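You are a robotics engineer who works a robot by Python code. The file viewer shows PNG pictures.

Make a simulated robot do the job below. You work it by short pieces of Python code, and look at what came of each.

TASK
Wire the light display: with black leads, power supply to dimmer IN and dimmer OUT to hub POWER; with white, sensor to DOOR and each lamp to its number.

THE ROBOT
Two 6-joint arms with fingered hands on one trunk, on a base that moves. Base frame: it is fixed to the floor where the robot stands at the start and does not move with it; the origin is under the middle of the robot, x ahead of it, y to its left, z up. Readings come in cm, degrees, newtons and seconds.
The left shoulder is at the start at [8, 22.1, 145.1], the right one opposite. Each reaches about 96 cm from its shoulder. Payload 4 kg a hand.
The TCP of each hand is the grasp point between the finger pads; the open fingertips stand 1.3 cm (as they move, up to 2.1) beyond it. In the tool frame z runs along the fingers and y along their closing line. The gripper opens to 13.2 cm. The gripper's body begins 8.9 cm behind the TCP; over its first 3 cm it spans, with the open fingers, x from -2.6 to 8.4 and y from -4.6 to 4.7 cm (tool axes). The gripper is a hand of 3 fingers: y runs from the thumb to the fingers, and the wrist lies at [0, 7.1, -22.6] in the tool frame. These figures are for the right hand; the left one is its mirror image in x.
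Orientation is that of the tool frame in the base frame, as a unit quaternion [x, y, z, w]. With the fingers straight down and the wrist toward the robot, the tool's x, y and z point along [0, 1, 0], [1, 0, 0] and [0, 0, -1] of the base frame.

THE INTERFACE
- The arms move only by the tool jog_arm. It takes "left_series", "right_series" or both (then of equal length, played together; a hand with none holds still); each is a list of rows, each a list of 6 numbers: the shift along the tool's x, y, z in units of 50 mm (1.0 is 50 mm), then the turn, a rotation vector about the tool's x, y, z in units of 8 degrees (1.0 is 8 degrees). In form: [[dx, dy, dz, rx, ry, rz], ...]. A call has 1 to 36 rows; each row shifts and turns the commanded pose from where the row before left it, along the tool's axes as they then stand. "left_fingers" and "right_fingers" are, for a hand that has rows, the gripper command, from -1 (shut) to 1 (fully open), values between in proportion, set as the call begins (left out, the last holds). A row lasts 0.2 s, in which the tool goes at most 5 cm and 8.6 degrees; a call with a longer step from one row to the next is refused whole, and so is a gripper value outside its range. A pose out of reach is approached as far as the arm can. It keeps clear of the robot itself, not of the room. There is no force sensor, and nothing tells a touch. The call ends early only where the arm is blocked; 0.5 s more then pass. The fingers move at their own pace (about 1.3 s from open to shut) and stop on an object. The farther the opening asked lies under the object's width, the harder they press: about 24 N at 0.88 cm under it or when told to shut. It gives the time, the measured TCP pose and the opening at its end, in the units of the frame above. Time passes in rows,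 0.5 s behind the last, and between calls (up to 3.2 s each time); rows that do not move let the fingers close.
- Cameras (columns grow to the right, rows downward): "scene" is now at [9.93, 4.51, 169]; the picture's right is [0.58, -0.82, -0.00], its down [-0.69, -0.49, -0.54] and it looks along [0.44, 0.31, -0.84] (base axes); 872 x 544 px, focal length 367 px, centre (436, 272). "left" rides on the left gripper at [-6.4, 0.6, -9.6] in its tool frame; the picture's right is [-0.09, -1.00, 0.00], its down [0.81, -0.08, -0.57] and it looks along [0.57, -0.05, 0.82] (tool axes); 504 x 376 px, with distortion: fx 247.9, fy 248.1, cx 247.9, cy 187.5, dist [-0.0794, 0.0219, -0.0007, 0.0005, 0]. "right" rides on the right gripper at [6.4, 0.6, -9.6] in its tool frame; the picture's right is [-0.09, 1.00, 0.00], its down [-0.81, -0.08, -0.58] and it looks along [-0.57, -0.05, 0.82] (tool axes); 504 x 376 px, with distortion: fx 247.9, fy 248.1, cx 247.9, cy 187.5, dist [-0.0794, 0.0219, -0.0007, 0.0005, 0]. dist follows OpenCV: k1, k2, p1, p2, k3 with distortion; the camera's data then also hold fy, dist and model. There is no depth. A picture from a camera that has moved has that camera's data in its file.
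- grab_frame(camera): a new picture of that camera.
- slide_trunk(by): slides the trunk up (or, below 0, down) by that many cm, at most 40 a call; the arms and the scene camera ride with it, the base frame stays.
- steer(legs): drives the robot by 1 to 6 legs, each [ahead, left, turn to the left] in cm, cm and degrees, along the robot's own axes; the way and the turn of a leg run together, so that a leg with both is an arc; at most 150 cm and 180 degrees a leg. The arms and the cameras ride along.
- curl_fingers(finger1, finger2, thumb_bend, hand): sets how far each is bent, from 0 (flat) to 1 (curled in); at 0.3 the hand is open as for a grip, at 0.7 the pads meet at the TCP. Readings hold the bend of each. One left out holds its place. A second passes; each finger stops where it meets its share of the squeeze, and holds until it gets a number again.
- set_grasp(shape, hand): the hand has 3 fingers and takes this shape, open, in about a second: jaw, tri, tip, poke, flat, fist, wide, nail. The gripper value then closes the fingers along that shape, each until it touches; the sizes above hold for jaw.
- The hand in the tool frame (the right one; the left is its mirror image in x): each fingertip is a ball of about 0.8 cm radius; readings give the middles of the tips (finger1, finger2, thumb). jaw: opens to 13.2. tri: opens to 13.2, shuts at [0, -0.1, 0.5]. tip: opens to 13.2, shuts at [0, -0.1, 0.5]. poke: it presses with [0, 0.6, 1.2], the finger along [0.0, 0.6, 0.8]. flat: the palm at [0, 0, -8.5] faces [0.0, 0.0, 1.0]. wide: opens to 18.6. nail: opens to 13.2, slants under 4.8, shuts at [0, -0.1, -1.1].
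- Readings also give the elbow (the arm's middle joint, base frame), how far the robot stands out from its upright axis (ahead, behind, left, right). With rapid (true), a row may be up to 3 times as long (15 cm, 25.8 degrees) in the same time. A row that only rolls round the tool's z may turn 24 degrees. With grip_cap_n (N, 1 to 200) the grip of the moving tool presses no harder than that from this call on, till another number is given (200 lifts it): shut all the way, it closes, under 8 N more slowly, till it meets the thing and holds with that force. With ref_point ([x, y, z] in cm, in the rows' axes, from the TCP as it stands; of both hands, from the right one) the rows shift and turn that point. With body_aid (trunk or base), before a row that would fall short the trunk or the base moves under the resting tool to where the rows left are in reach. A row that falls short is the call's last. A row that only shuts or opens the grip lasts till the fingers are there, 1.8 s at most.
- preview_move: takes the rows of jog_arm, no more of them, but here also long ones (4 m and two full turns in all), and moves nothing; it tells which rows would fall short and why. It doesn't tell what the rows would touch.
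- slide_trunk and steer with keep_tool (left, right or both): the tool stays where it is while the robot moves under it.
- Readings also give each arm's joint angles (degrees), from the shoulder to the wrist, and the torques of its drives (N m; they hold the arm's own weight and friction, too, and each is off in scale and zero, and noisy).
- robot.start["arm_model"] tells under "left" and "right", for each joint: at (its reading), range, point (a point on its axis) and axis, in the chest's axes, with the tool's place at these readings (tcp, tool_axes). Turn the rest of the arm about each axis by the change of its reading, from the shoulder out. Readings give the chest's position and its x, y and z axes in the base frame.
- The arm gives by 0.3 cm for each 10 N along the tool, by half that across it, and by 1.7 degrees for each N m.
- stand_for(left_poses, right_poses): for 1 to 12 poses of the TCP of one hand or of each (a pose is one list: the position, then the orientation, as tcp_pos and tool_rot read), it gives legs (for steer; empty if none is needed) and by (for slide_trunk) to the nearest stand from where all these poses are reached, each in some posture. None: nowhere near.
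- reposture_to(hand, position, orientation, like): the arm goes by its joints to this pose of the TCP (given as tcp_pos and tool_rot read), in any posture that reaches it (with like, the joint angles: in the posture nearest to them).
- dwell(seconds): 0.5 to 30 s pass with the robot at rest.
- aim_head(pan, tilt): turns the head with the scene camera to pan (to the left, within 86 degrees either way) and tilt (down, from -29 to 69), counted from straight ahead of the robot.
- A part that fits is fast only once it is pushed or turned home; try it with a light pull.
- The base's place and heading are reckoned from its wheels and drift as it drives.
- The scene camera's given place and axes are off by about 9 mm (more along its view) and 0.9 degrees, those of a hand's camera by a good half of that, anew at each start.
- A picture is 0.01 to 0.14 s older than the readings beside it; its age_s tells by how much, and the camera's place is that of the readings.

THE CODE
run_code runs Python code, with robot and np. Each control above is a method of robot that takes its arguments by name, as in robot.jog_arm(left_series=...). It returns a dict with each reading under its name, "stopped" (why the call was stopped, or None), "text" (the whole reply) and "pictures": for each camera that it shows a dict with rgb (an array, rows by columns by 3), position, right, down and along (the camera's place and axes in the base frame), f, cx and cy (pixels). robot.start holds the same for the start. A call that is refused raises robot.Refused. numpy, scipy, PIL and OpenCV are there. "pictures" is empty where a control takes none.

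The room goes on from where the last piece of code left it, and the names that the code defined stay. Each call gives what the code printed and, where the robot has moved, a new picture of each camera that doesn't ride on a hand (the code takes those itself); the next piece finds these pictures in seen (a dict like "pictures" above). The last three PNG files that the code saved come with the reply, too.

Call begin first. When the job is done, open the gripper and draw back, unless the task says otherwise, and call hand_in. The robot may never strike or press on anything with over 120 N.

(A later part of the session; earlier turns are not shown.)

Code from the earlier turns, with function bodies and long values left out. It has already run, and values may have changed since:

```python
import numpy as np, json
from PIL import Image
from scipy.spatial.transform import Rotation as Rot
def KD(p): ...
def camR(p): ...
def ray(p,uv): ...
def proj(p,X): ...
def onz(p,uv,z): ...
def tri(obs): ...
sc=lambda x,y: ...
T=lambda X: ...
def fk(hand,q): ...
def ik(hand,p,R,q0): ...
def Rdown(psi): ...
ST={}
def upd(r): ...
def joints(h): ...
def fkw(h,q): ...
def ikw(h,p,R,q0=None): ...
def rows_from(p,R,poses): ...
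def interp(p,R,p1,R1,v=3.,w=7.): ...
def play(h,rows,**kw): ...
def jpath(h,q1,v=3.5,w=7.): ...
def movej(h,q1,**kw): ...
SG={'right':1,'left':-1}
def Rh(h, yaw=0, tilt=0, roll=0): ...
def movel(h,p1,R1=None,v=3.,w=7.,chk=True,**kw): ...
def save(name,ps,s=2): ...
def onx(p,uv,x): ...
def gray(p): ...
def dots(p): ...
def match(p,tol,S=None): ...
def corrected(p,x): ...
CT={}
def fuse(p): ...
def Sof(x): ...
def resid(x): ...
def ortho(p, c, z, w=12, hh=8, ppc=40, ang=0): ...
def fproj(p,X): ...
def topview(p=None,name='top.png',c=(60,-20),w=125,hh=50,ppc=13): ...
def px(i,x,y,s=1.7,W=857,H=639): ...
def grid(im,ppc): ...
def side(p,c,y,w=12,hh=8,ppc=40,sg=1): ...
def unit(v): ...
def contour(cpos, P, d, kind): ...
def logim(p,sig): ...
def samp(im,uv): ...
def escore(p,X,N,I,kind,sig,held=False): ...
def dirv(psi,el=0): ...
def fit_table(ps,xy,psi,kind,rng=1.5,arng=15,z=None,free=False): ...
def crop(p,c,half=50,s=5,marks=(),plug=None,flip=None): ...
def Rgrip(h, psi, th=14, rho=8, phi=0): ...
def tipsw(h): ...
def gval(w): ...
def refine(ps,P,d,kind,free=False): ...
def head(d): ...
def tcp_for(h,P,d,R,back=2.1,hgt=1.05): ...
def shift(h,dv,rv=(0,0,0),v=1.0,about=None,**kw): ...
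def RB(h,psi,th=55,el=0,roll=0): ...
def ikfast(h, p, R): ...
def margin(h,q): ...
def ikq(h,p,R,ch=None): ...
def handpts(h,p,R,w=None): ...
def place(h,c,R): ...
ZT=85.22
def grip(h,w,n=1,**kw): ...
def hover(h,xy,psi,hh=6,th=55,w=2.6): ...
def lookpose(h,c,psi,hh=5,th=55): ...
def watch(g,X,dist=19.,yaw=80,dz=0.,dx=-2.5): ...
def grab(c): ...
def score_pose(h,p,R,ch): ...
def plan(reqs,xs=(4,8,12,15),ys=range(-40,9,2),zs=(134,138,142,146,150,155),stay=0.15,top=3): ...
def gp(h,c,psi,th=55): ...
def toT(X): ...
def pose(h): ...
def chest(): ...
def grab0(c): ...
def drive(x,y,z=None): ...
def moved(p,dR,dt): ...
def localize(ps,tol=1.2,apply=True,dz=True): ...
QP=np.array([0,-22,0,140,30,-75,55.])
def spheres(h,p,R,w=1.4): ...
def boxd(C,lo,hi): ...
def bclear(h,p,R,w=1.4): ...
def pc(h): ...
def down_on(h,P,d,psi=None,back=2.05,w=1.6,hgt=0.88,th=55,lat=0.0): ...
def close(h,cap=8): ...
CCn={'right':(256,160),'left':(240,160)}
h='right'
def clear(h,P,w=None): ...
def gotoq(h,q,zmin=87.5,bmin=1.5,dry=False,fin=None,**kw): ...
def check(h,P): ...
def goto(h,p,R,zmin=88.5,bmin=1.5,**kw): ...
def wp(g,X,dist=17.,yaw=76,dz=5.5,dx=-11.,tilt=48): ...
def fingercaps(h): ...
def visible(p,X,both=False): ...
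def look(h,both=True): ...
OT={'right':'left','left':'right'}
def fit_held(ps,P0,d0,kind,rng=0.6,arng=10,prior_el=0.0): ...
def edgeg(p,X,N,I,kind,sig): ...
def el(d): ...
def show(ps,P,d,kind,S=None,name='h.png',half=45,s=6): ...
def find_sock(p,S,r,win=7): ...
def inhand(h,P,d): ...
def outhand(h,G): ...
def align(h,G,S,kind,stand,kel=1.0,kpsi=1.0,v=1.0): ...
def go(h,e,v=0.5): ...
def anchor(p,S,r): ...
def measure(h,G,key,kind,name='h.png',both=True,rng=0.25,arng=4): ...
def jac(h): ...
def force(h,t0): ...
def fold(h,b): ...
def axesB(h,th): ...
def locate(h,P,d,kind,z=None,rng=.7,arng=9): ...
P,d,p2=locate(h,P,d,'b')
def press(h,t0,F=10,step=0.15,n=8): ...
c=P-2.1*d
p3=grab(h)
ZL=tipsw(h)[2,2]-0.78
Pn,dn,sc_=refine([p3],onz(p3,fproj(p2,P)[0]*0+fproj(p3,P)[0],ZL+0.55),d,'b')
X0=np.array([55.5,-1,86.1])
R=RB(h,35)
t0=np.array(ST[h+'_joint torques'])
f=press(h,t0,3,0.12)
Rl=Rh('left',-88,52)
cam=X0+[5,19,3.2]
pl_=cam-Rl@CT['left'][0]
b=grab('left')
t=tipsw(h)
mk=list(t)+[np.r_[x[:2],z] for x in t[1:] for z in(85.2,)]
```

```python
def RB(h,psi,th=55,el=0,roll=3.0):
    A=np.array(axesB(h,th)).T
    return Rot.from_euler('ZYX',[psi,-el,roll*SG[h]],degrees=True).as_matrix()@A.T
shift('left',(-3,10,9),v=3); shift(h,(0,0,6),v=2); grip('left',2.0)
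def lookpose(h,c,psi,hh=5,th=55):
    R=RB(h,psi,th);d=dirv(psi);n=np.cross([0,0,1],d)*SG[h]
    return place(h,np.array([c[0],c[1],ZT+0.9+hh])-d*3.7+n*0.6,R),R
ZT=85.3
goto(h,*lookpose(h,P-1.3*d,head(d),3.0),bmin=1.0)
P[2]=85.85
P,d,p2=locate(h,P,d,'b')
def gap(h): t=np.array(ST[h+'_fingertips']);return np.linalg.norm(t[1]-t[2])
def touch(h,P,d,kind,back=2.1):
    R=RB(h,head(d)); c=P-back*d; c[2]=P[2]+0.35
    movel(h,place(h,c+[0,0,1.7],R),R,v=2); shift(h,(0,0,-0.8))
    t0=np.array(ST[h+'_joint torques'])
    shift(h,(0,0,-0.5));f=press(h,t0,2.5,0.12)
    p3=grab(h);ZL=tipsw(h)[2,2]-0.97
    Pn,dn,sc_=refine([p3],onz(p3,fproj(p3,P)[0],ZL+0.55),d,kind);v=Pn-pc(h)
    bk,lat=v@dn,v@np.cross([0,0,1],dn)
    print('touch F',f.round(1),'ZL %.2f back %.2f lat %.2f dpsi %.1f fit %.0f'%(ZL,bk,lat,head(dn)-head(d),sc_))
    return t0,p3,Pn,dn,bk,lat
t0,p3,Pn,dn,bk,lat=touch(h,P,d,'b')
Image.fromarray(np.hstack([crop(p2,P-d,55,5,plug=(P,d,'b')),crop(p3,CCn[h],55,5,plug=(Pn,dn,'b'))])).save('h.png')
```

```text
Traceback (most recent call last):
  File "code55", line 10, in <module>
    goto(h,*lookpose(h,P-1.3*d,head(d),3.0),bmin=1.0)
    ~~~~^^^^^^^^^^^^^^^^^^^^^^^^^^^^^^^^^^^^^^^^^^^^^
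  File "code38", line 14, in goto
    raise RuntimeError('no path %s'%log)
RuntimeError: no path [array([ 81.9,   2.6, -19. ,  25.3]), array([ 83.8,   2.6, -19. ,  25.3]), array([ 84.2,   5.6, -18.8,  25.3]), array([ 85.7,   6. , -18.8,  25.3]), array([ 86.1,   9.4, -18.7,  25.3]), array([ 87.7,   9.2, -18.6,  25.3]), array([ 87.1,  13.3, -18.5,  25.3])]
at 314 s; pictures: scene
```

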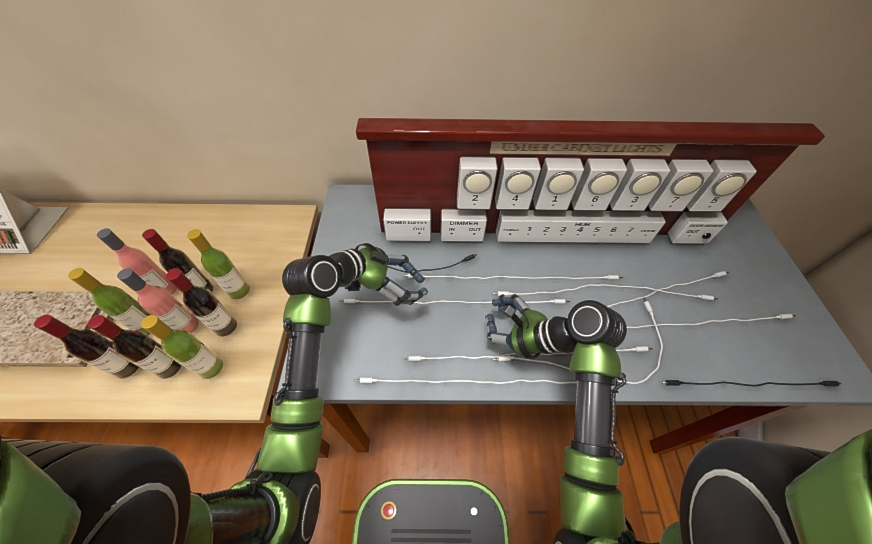

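```python
def armsph(h,p,R,w):
    C,r=spheres(h,p,R,w);q=ikq(h,p,R)
    if q is not None:
        pts=fkw(h,q)[2];C=np.vstack([C]+[pts[3]+(pts[5]-pts[3])*u for u in(0,.2,.4,.6,.8)]);r=np.r_[r,7.5,6,5.5,4.5,5]
    return C,r
def clear(h,P,w=None):
    w=min(ST[h+'_width'],13.2) if w is None else w;zm=200;bm=99;y1=-99;y0=99;hm=99
    g=OT[h];Cg,rg=armsph(g,*pose(g),ST[g+'_width'])
    for p,R in P:
        C,r=armsph(h,p,R,w);m=C[:,0]+r>36
        if m.any(): zm=min(zm,(C[m,2]-r[m]).min());y1=max(y1,(C[m,1]+r[m]).max())
        bm=min(bm,bclear(h,p,R,w)[0]);y0=min(y0,(C[:,1]-r).min())
        hm=min(hm,(np.linalg.norm(C[:,None]-Cg[None],axis=2)-r[:,None]-rg[None]).min())
    return np.round([zm,bm,y0,y1,hm],1)
def okc(c,zmin,bmin,hmin=1.5): return c[0]>=zmin and c[1]>=bmin and c[3]<=49 and c[2]>=-87 and c[4]>=hmin
def jp(h,q0,q1,v=3.5,w=7.):
    n=3
    while True:
        P=[fkw(h,q0+(q1-q0)*k/n)[:2] for k in range(n+1)]
        if all(np.linalg.norm(P[k+1][0]-P[k][0])<v and np.degrees(Rot.from_matrix(P[k][1].T@P[k+1][1]).magnitude())<w for k in range(n)): return P
        n=int(n*1.3)+1
def goto(h,p,R,zmin=88.0,bmin=1.5,v=3.,w=7.,cart=False,**kw):
    p=np.array(p,float);q=ikq(h,p,R)
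    if q is None or margin(h,q)<0: raise RuntimeError('no ik %s'%q)
    p0,R0=pose(h);log=[];ce=np.minimum(clear(h,[(p,R)]),clear(h,[(p0,R0)]));zmin=min(zmin,ce[0]-0.05);bmin=min(bmin,ce[1]-0.05);hmin=min(1.5,ce[4]-0.05)
    if ce[1]<0 or ce[4]<0: print('warning: end clearance',ce)
    offs=[(0,0,0),(0,0,5),(-5,0,5),(-5,0,10),(-10,0,12),(-5,0,17)]
    for o0,o1 in sorted([(i,j) for i in range(6) for j in range(6)],key=lambda t:t[0]+t[1]+.1*abs(t[0]-t[1])):
        pa,pb=p0+offs[o0],p+offs[o1];qa,qb=ikq(h,pa,R0),ikq(h,pb,R)
        if qa is None or qb is None or margin(h,qb)<0 or (o0 and margin(h,qa)<0): continue
        for mode in(('c',) if cart else ('c','j')):
            if mode=='c':
                mid=interp(pa,R0,pb,R,v,w)
            else: mid=jp(h,qa,qb)[1:-1]+[(pb,R)]
            P=(interp(p0,R0,pa,R0,v) if o0 else [])+mid+(interp(pb,R,p,R,min(v,2.5)) if o1 else [])
            if mode=='c' and check(h,P)[0]>0.3: continue
            c=clear(h,P);log.append(c)
            if okc(c,zmin,bmin,hmin): return play(h,rows_from(p0,R0,P),**kw)
        if len(log)>14: break
    raise RuntimeError('no path %s'%log)
def park(h,q=None):
    if ST[h+'_width']>3: grip(h,2.0)
    return goto(h,*fkw(h,QP if q is None else np.array(q,float))[:2])
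park('left')
goto(h,*lookpose(h,P-1.3*d,head(d),3.0))
P[2]=85.85
P,d,p2=locate(h,P,d,'b')
def gap(h): t=np.array(ST[h+'_fingertips']);return np.linalg.norm(t[1]-t[2])
def touch(h,P,d,kind,back=2.1):
    R=RB(h,head(d)); c=P-back*d; c[2]=P[2]+0.35
    movel(h,place(h,c+[0,0,1.7],R),R,v=2); shift(h,(0,0,-0.8))
    t0=np.array(ST[h+'_joint torques'])
    shift(h,(0,0,-0.5));f=press(h,t0,2.5,0.12)
    p3=grab(h);ZL=tipsw(h)[2,2]-0.97
    Pn,dn,sc_=refine([p3],onz(p3,fproj(p3,P)[0],ZL+0.55),d,kind);v=Pn-pc(h)
    bk,lat=v@dn,v@np.cross([0,0,1],dn)
    print('touch F',f.round(1),'ZL %.2f back %.2f lat %.2f dpsi %.1f fit %.0f'%(ZL,bk,lat,head(dn)-head(d),sc_))
    return t0,p3,Pn,dn,bk,lat
t0,p3,Pn,dn,bk,lat=touch(h,P,d,'b')
Image.fromarray(np.hstack([crop(p2,P-d,55,5,plug=(P,d,'b')),crop(p3,CCn[h],55,5,plug=(Pn,dn,'b'))])).save('h.png')
```

```text
plug [75.93  2.67 85.85] -60.2 31
touch F [-0.7 -0.5 -3.5] ZL 85.29 back 2.06 lat 0.04 dpsi -0.6 fit 22
at 331 s; pictures: scene, h.png
```

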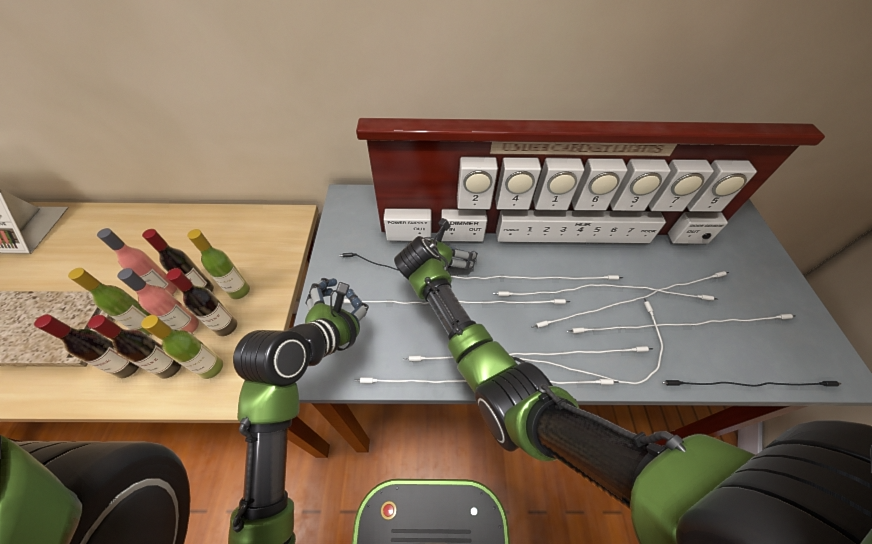

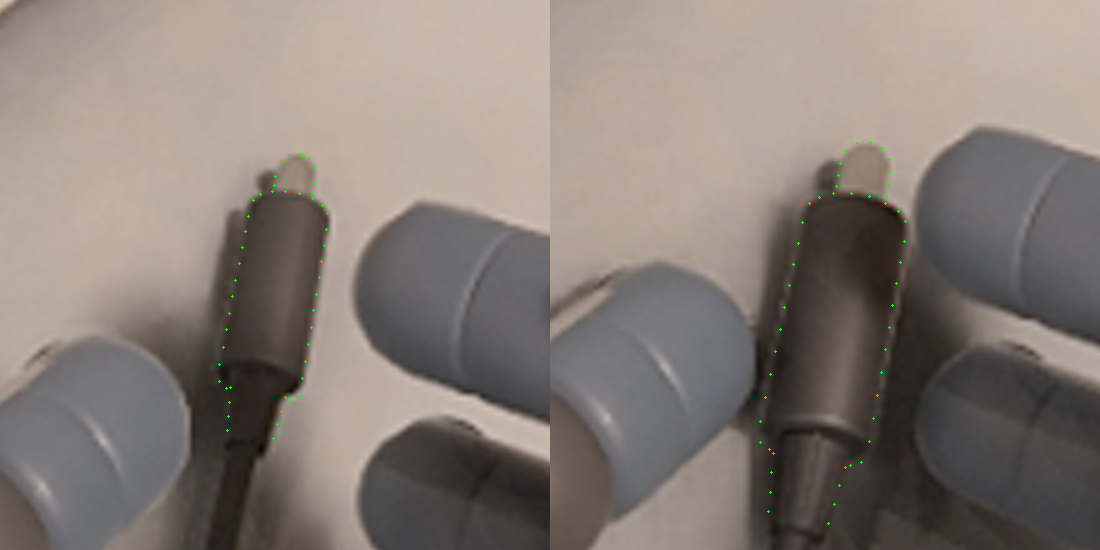

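```python
def st(h): t=np.array(ST[h+'_fingertips']);print('tips',t.tolist(),'gap %.2f'%gap(h),ST[h+'_bend'],'z',tipsw(h)[1:,2].round(2))
shift(h,(0,0,-0.2),v=0.07,**{h+'_fingers':gval(1.1)});st(h);print(force(h,t0))
f=press(h,t0,9,0.1,4);st(h);print(f)
upd(robot.curl_fingers(finger1=0.60,finger2=0.78,thumb_bend=0.78,hand=h));st(h);print(force(h,t0))
upd(robot.dwell(seconds=1));st(h);print(force(h,t0))
p4=grab(h)
shift(h,(0,0,0.5),v=0.15);st(h);print(force(h,t0))
shift(h,(0,0,1.0),v=0.4);upd(robot.dwell(seconds=2));st(h)
p5=grab(h)
Image.fromarray(np.hstack([crop(p,CCn[h],55,5) for p in(p4,p5)])).save('h.png')
```

```text
tips [[1.23, 1.12, 0.54], [-1.25, 1.18, 0.52], [0.02, -1.25, 0.27]] gap 2.75 [0.68, 0.68, 0.67] z [86.12 86.3 ]
[ 0.088  0.05  -3.237]
tips [[1.15, 1.24, 0.5], [-1.19, 1.25, 0.56], [0.06, -1.14, 0.28]] gap 2.71 [0.68, 0.67, 0.67] z [86.05 86.26]
[  1.066   0.711 -10.172]
tips [[1.24, 2.41, 0.46], [-1.17, 1.48, 0.53], [-0.06, -0.63, 0.22]] gap 2.40 [0.61, 0.66, 0.74] z [86.09 86.31]
[-2.04  -1.094 -7.92 ]
tips [[1.21, 2.53, 0.48], [-1.13, 1.61, 0.6], [0.01, -0.47, 0.22]] gap 2.40 [0.6, 0.65, 0.73] z [86.14 86.44]
[-1.828 -1.756 -6.993]
tips [[1.21, 2.53, 0.48], [-1.15, 1.72, 0.66], [0.01, 0.05, 0.1]] gap 2.11 [0.6, 0.64, 0.73] z [86.14 86.7 ]
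[-1.29   0.518  0.878]
tips [[1.21, 2.53, 0.48], [-1.19, 1.42, 0.62], [0.0, 0.49, -0.14]] gap 1.69 [0.6, 0.66, 0.73] z [87.21 88.17]
at 342 s; pictures: scene, h.png
```

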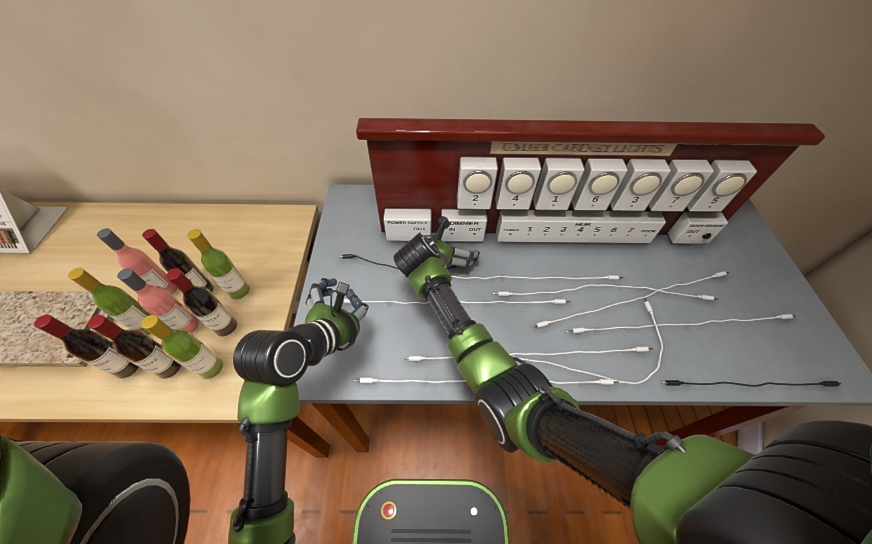

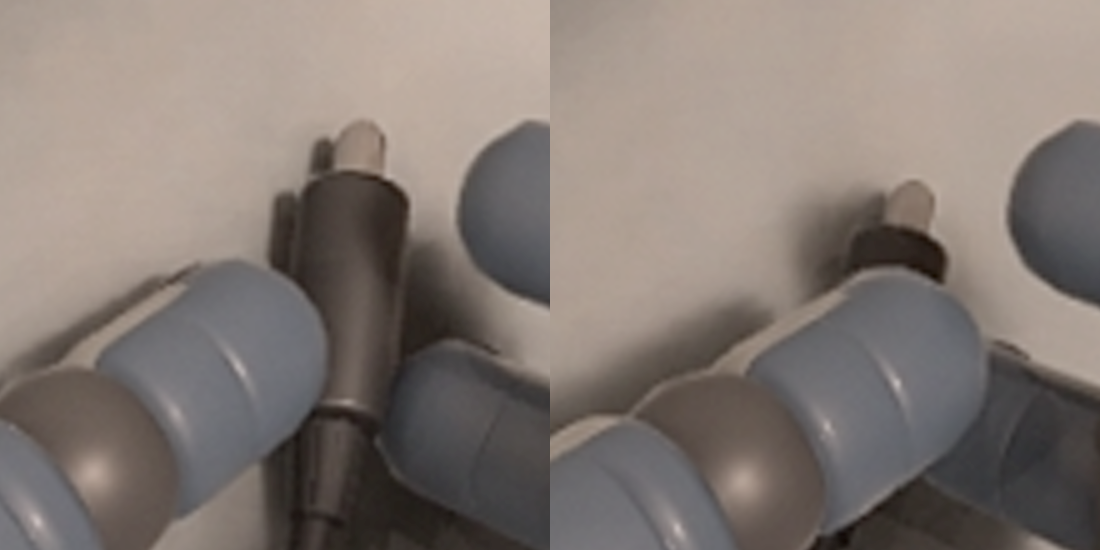

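```python
shift(h,(0,0,1.5),v=1,**{h+'_fingers':gval(1.6)},grip_cap_n=16)
P,d,p2=locate(h,P,d,'b',rng=1.0,arng=12)
t0,p3,Pn,dn,bk,lat=touch(h,P,d,'b',back=2.0)
shift(h,(0,0,-0.2),v=0.07,**{h+'_fingers':gval(1.1)});st(h);print(force(h,t0))
f=press(h,t0,8,0.1,4);st(h);print(f)
upd(robot.curl_fingers(finger1=0.60,finger2=0.76,hand=h));st(h);print(force(h,t0))
upd(robot.dwell(seconds=1));st(h);print(force(h,t0))
p4=grab(h)
shift(h,(0,0,0.5),v=0.15);st(h);print(force(h,t0))
shift(h,(0,0,1.0),v=0.4);upd(robot.dwell(seconds=2));st(h)
p5=grab(h)
Image.fromarray(np.hstack([crop(p,CCn[h],55,5) for p in(p3,p4,p5)])).save('h.png')
```

```text
plug [75.19  2.06 85.85] -65.2 27
touch F [-0.5 -0.4 -2.8] ZL 85.34 back 1.92 lat -0.02 dpsi 0.2 fit 21
tips [[1.12, 1.06, 0.39], [-1.21, 1.17, 0.31], [0.02, -1.07, 0.28]] gap 2.56 [0.69, 0.68, 0.67] z [86.21 86.28]
[-0.513 -0.757 -3.603]
tips [[1.23, 1.17, 0.53], [-1.21, 1.16, 0.48], [-0.03, -1.09, 0.28]] gap 2.55 [0.67, 0.67, 0.67] z [86.11 86.25]
[ 0.765  0.574 -7.262]
tips [[1.24, 2.37, 0.55], [-1.15, 1.12, 0.55], [0.01, -1.19, 0.31]] gap 2.60 [0.61, 0.69, 0.67] z [86.12 86.23]
[  1.804   2.626 -10.805]
tips [[1.24, 2.37, 0.55], [-1.15, 1.12, 0.55], [0.01, -1.19, 0.31]] gap 2.60 [0.6, 0.68, 0.67] z [86.12 86.23]
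[  2.064   2.777 -11.17 ]
tips [[1.24, 2.37, 0.55], [-1.15, 0.7, 0.32], [0.01, -1.26, 0.33]] gap 2.28 [0.6, 0.71, 0.67] z [86.14 86.25]
[ 1.137  0.577 -4.121]
tips [[1.24, 2.37, 0.55], [-1.19, -0.47, -0.3], [0.08, -1.62, 0.46]] gap 1.87 [0.6, 0.77, 0.67] z [86.89 86.94]
at 358 s; pictures: scene, h.png
```

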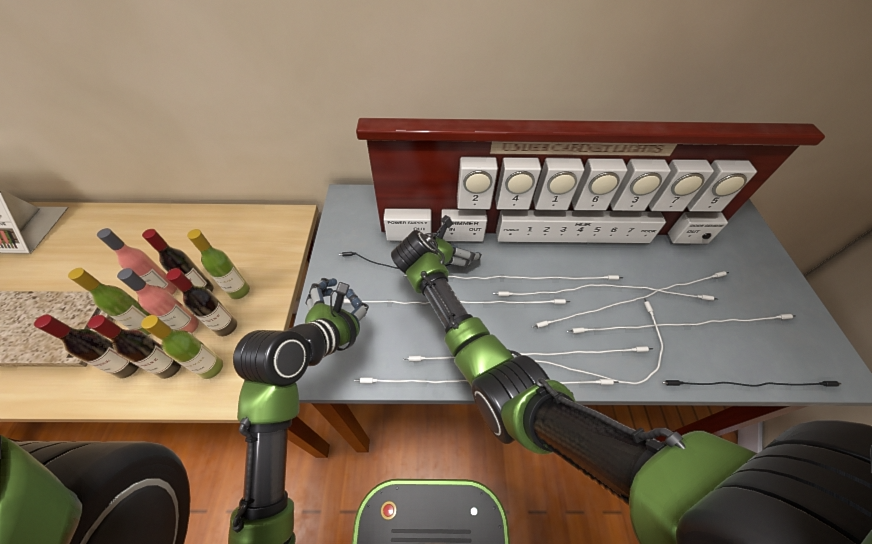

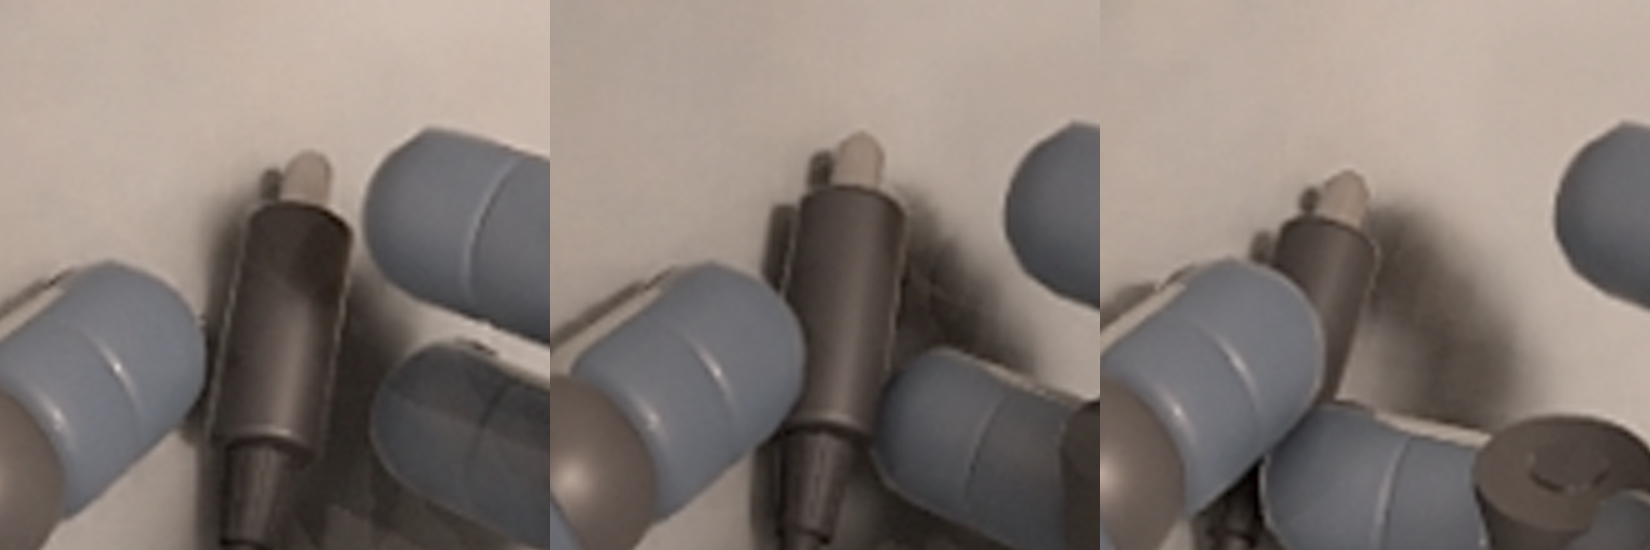

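```python
def trial(back,cap,b2=0.76):
    global P,d
    shift(h,(0,0,1.5),v=1,**{h+'_fingers':gval(1.6)},grip_cap_n=cap)
    P,d,p2=locate(h,P,d,'b',rng=1.0,arng=12)
    t0,p3,Pn,dn,bk,lat=touch(h,P,d,'b',back=back)
    shift(h,(0,0,-0.2),v=0.07,**{h+'_fingers':gval(1.1)})
    f=press(h,t0,6,0.1,4)
    upd(robot.curl_fingers(finger1=0.60,finger2=b2,hand=h));st(h)
    p4=grab(h)
    for k in range(3): shift(h,(0,0,0.25),v=0.15);st(h)
    shift(h,(0,0,0.5),v=0.4);upd(robot.dwell(seconds=3));st(h)
    p5=grab(h)
    Image.fromarray(np.hstack([crop(p,CCn[h],55,4) for p in(p3,p4,p5)])).save('h.png')
trial(1.25,16)
```

```text
plug [75.34  2.3  85.85] -69.9 31
touch F [-1.4  0.8 -3.3] ZL 85.30 back 1.24 lat -0.08 dpsi -0.6 fit 16
tips [[1.25, 2.34, 0.51], [-1.28, 0.91, 0.44], [-0.06, -1.11, 0.27]] gap 2.37 [0.6, 0.7, 0.68] z [86.   86.24]
tips [[1.2, 2.54, 0.46], [-1.21, 0.93, 0.33], [-0.06, -1.11, 0.27]] gap 2.34 [0.6, 0.7, 0.68] z [86.14 86.26]
tips [[1.2, 2.54, 0.46], [-1.2, 0.53, 0.2], [-0.02, -1.33, 0.36]] gap 2.21 [0.6, 0.71, 0.68] z [86.24 86.31]
tips [[1.2, 2.54, 0.46], [-1.23, 0.33, 0.27], [-0.02, -1.33, 0.36]] gap 2.06 [0.6, 0.73, 0.68] z [86.38 86.59]
tips [[1.2, 2.54, 0.46], [-1.22, -0.37, -0.17], [0.01, -1.22, 0.43]] gap 1.61 [0.6, 0.76, 0.68] z [86.86 87.09]
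at 374 s; pictures: scene, h.png
```

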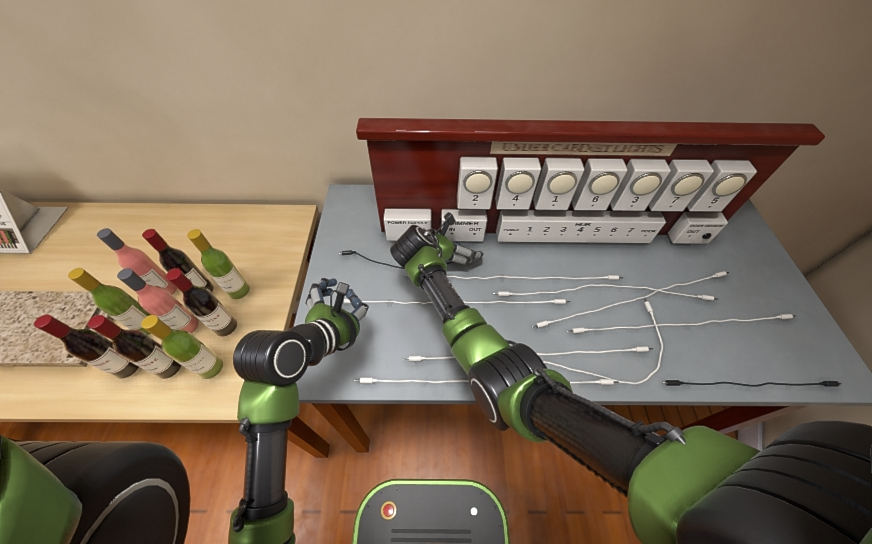

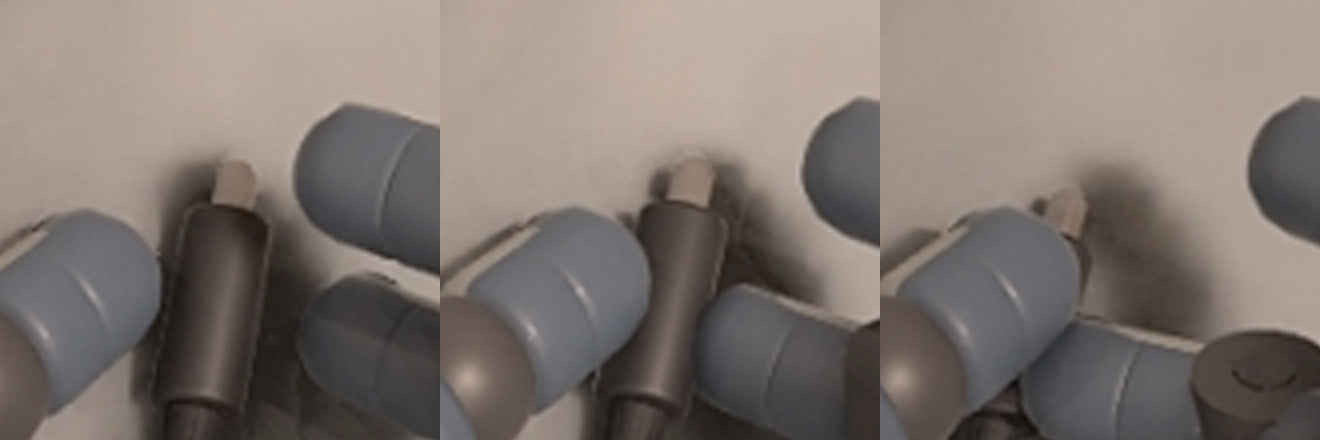

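```python
shift(h,(0,0,3),v=1,**{h+'_fingers':gval(1.6)},grip_cap_n=5)
shift(h,(-6,0,6),v=3)
park(h)
upd(robot.slide_trunk(by=8))
upd(robot.set_grasp(shape='nail',hand=h)); grip(h,2.2,6)
park('left',[20,-30,0,138,30,-70,55.]) if False else None
R=Rh(h,90,0);pp=np.array([47,15.5,91.]);print(score_pose(h,pp,R,chest()[0]),clear(h,[(pp,R)]))
pp=np.array([64.3,-5.5,91.]);print(score_pose(h,pp,R,chest()[0]),clear(h,[(pp,R)]))
S3=topview()
```

```text
(np.float64(1.5942161110310664), array([ -43.406,   -2.561,    0.   ,  107.045,  -27.237,  -74.669, -136.379])) [ 89.6  26.4 -15.5  21.3   5.2]
(-2.352613844937025, array([  -5.174,    8.84 ,    0.   ,   93.643,   -3.717,  -62.411, -174.353])) [ 89.6   9.3 -16.1   0.3  25.6]
at 385 s; pictures: scene, top.png
```

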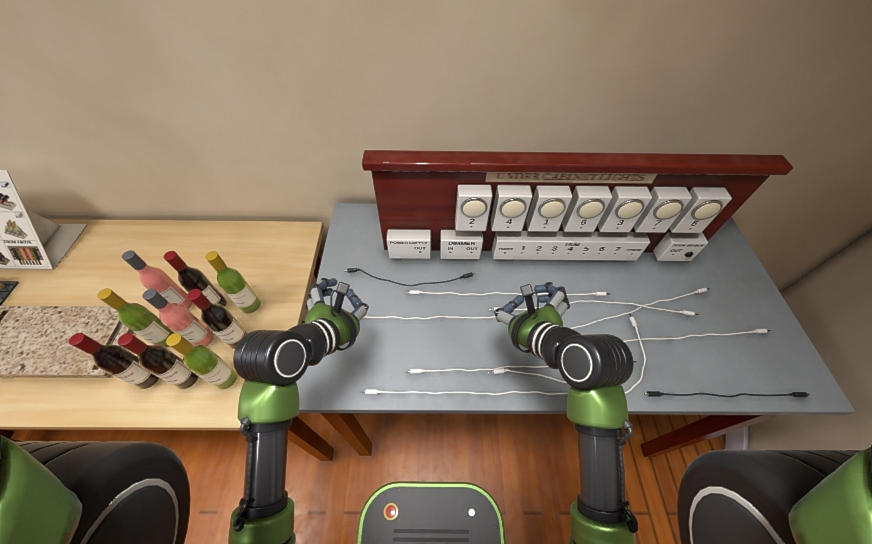

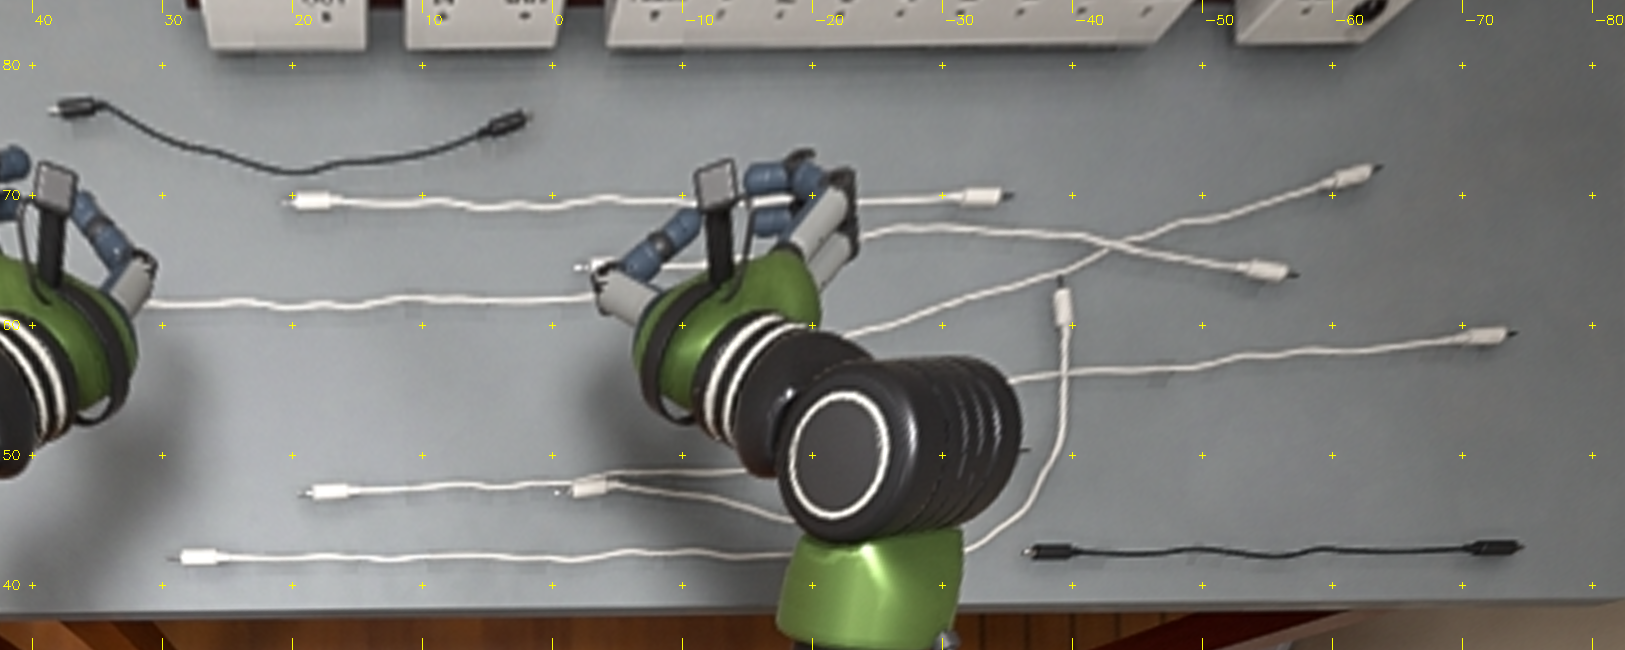

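```python
drive(6,-30,146)
a,b=grab('left'),grab('right');localize([a,b])
h='left'
upd(robot.set_grasp(shape='nail',hand=h)); grip(h,2.2,6,grip_cap_n=5)
upd(robot.set_grasp(shape='jaw',hand='right'))
R=Rh(h,-88,0);pp=np.array([49.9,-33,90.]);print(score_pose(h,pp,R,chest()[0]))
goto(h,pp,R); upd(robot.dwell(seconds=.5))
p2=grab(h)
P,d,sc_=fit_table([p2],(49.9,-34.2),-88,'w');P,d,sc_=refine([p2],P,d,'w');print(P,head(d),sc_)
R=Rh(h,head(d),0);c=P-1.3*d;c[2]=85.85+1.3
movel(h,c-R@np.array([0,-0.08,-1.15]),R,v=1.5)
Rr=Rh('right',88,52);cam=np.array([c[0]+0.5,c[1]-17,88.8]);pr=cam-Rr@CT['right'][0];print(score_pose('right',pr,Rr,chest()[0]),clear('right',[(pr,Rr)]))
goto('right',pr,Rr); upd(robot.dwell(seconds=.5))
b=grab('right')
Image.fromarray(np.hstack([crop(p2,P-d,55,5,plug=(P,d,'w')),crop(b,c,55,5,marks=list(tipsw(h)),plug=(P,d,'w'))[::-1,::-1]])).save('h.png')
```

```text
chest [  5.74  -29.011 146.208] -0.5
localize [ 0.216  0.043 -0.029  0.477] n [14, 9] rms 0.30
(np.float64(3.8744304244007637), array([ -41.126,    1.231,    0.   ,  100.936,  -27.449,  -72.534, -135.443]))
[ 50.158 -35.453  85.86 ] -86.56408351467222 35.81753158569336
(3.027567273379759, array([  9.601, -10.504,   0.   ,  95.325,  58.511, -53.095, 168.972])) [ 85.7  19.3 -62.9 -37.2   0.9]
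at 409 s; pictures: scene, h.png
```

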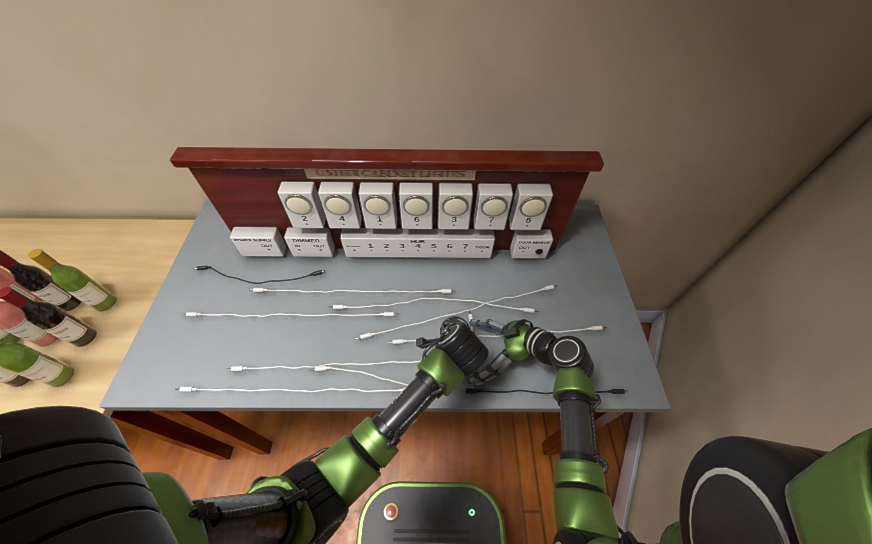

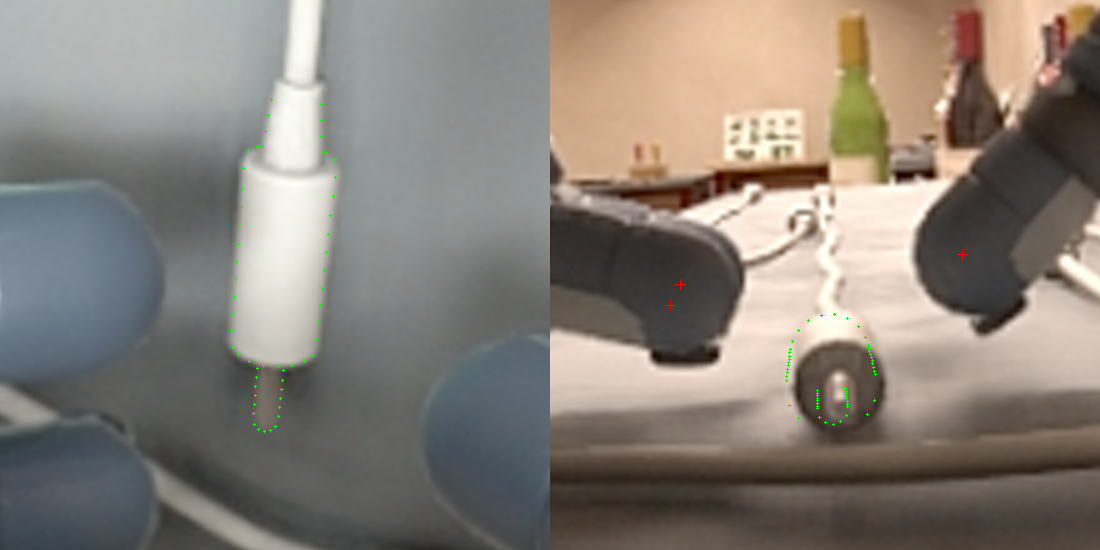

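```python
shift(h,(0,0,-0.4));t0=np.array(ST[h+'_joint torques'])
shift(h,(0,0,-0.4));f=press(h,t0,4,0.12);st(h);print(f)
def wv(): 
    b=grab('right');return crop(b,c+[0,0,-0.6],40,5)[::-1,::-1]
ims=[wv()]
play(h,[[0]*6]*8,**{h+'_fingers':-1},grip_cap_n=5);st(h);print(force(h,t0));ims.append(wv())
shift(h,(0,0,0.8),v=0.8);upd(robot.dwell(seconds=1));st(h);ims.append(wv())
p5=grab(h);ims.append(crop(p5,CCn[h],50,4))
Image.fromarray(np.hstack(ims)).save('h.png')
```

```text
tips [[-1.17, 1.95, -1.02], [1.17, 1.81, -1.03], [0.01, -2.0, -1.32]] gap 3.99 [0.68, 0.69, 0.48] z [85.94 86.27]
[-2.129 -0.644 -8.009]
tips [[-1.23, 1.23, -1.16], [1.26, 1.19, -1.06], [0.01, -1.31, -1.32]] gap 2.81 [0.73, 0.73, 0.54] z [85.91 86.19]
[-1.58  -0.025 -5.569]
tips [[-1.23, 1.23, -1.16], [1.26, 1.19, -1.06], [0.01, -1.31, -1.32]] gap 2.81 [0.73, 0.73, 0.54] z [86.45 86.73]
at 418 s; pictures: scene, h.png
```

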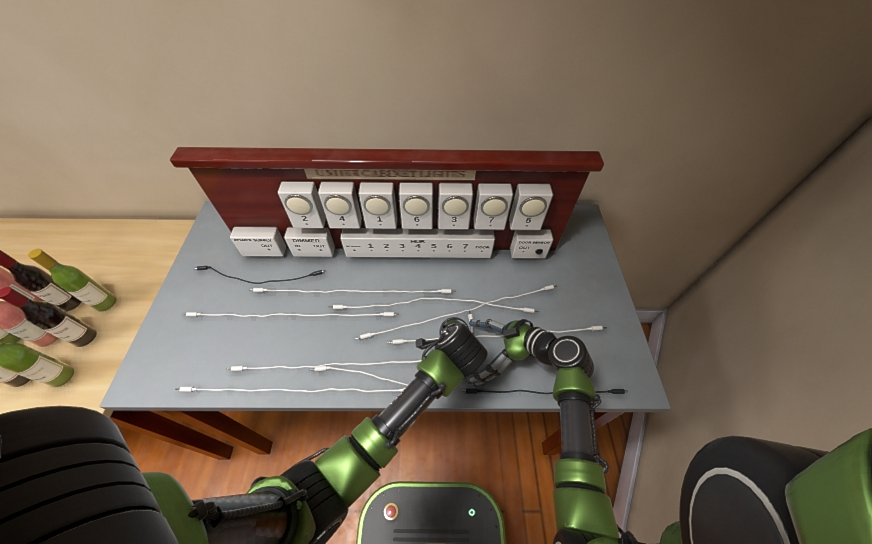

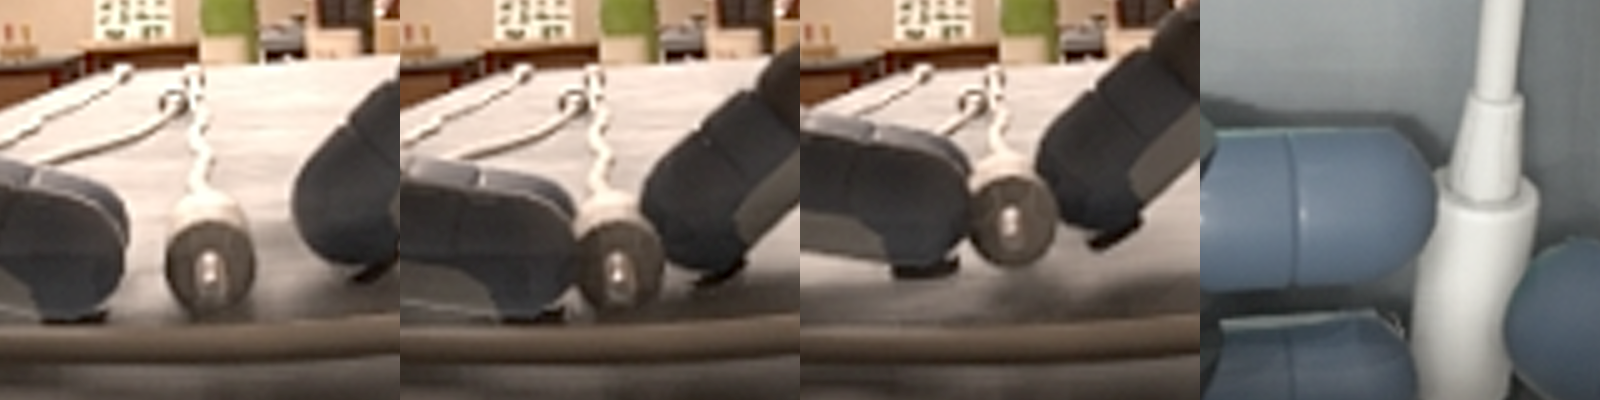

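```python
ims=[]
for cap in(10,16,24,40):
    play(h,[[0]*6]*6,**{h+'_fingers':-1},grip_cap_n=cap);upd(robot.dwell(seconds=2));print(cap,end=' ');st(h);ims.append(wv())
    if gap(h)<2.2: break
Image.fromarray(np.hstack(ims)).save('h.png')
```

```text
10 tips [[-1.23, 1.23, -1.16], [1.17, 1.1, -1.16], [-0.03, -1.29, -1.28]] gap 2.68 [0.73, 0.73, 0.55] z [86.54 86.68]
16 tips [[-1.18, 1.15, -1.18], [1.17, 1.1, -1.16], [0.03, -1.09, -1.35]] gap 2.48 [0.73, 0.73, 0.55] z [86.54 86.74]
24 tips [[-1.18, 1.15, -1.18], [1.17, 1.1, -1.16], [0.03, -1.16, -1.37]] gap 2.54 [0.73, 0.74, 0.55] z [86.54 86.76]
40 tips [[-1.18, 1.15, -1.18], [1.17, 1.1, -1.16], [0.03, -1.16, -1.37]] gap 2.54 [0.73, 0.74, 0.55] z [86.54 86.76]
at 431 s; pictures: scene, h.png
```

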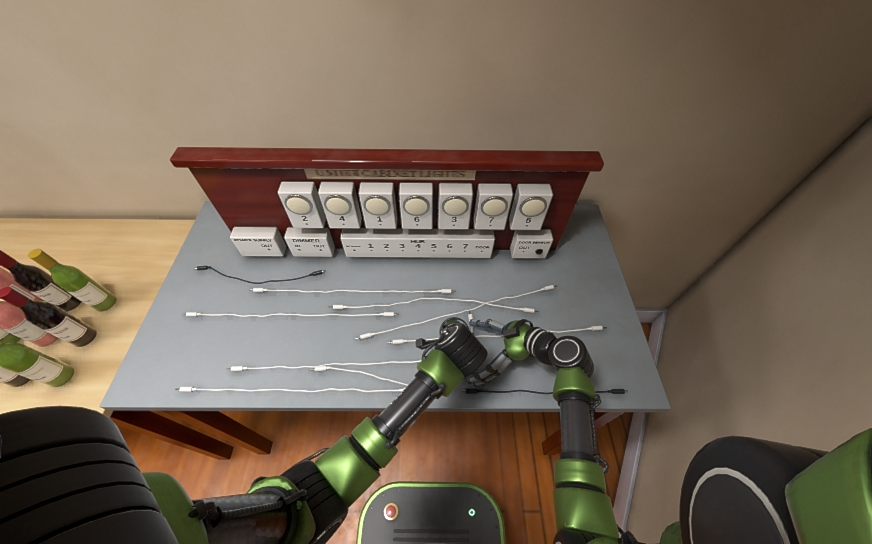

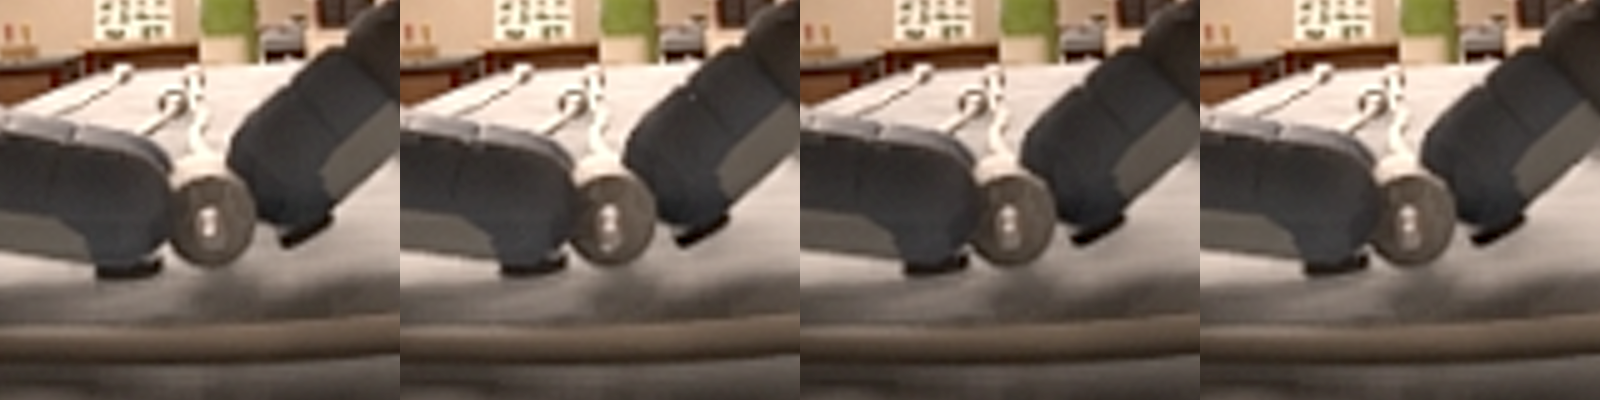

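```python
shift(h,(0,0,-0.6),v=0.4); grip(h,2.2,6,grip_cap_n=5); shift(h,(0,0,1.5)); upd(robot.dwell(seconds=.5))
ZT=85.08
p2=grab(h)
P,d,sc_=fit_table([p2],(P-1.3*d)[:2],head(d),'w',rng=.8,arng=9);P,d,sc_=refine([p2],P,d,'w');print(P,head(d),sc_)
NC=np.array([0,-0.06,-1.2])
def nc(h): p,R=pose(h); return p+R@NC
def nail_down(h,P,d,back=2.1,th=7,rho=3,phi=0):
    R=Rgrip(h,head(d),th,rho,phi);c=P-back*d;c[2]=P[2]+0.5
    movel(h,c+[0,0,1.3]-R@NC,R,v=1.5);shift(h,(0,0,-0.5));t0=np.array(ST[h+'_joint torques'])
    shift(h,(0,0,-0.45));f=press(h,t0,4,0.12);print('down',f.round(1),tipsw(h)[:,2].round(2));return t0
def st(h): t=np.array(ST[h+'_fingertips']);print('tips',t[:,1:].tolist(),'dy %.2f %.2f'%(t[0,1]-t[2,1],t[1,1]-t[2,1]),'z',tipsw(h)[:,2].round(2))
t0=nail_down(h,P,d)
ims=[wv()]
play(h,[[0]*6]*8,**{h+'_fingers':-1},grip_cap_n=5);st(h);print(force(h,t0));ims.append(wv())
shift(h,(0,0,0.8),v=0.8);upd(robot.dwell(seconds=1));st(h);ims.append(wv())
p5=grab(h);ims.append(crop(p5,(240,165),50,4));im2=[]
for cap in(10,16,24):
    play(h,[[0]*6]*6,**{h+'_fingers':-1},grip_cap_n=cap);upd(robot.dwell(seconds=2));print(cap,end=' ');st(h);im2.append(wv())
im2.append(crop(grab(h),(240,165),50,4))
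Image.fromarray(np.vstack([np.hstack(ims),np.hstack(im2)])).save('h.png')
```

```text
[ 50.111 -35.607  85.64 ] -85.9536086193936 32.86985778808594
down [-0.6 -1.3 -5.3] [86.25 86.49 86.17]
tips [[1.09, -1.07], [1.13, -1.15], [-1.19, -1.21]] dy 2.28 2.32 z [85.96 86.34 86.12]
[-0.952  0.518 -2.44 ]
tips [[0.95, -1.17], [1.07, -1.04], [-1.09, -1.3]] dy 2.04 2.16 z [86.67 86.84 86.83]
10 tips [[1.06, -1.01], [1.02, -1.13], [-1.03, -1.25]] dy 2.09 2.05 z [86.53 86.93 86.78]
16 tips [[1.06, -1.01], [1.02, -1.13], [-1.03, -1.25]] dy 2.09 2.05 z [86.53 86.93 86.78]
24 tips [[1.06, -1.01], [1.02, -1.13], [-1.03, -1.25]] dy 2.09 2.05 z [86.53 86.93 86.78]
at 453 s; pictures: scene, h.png
```

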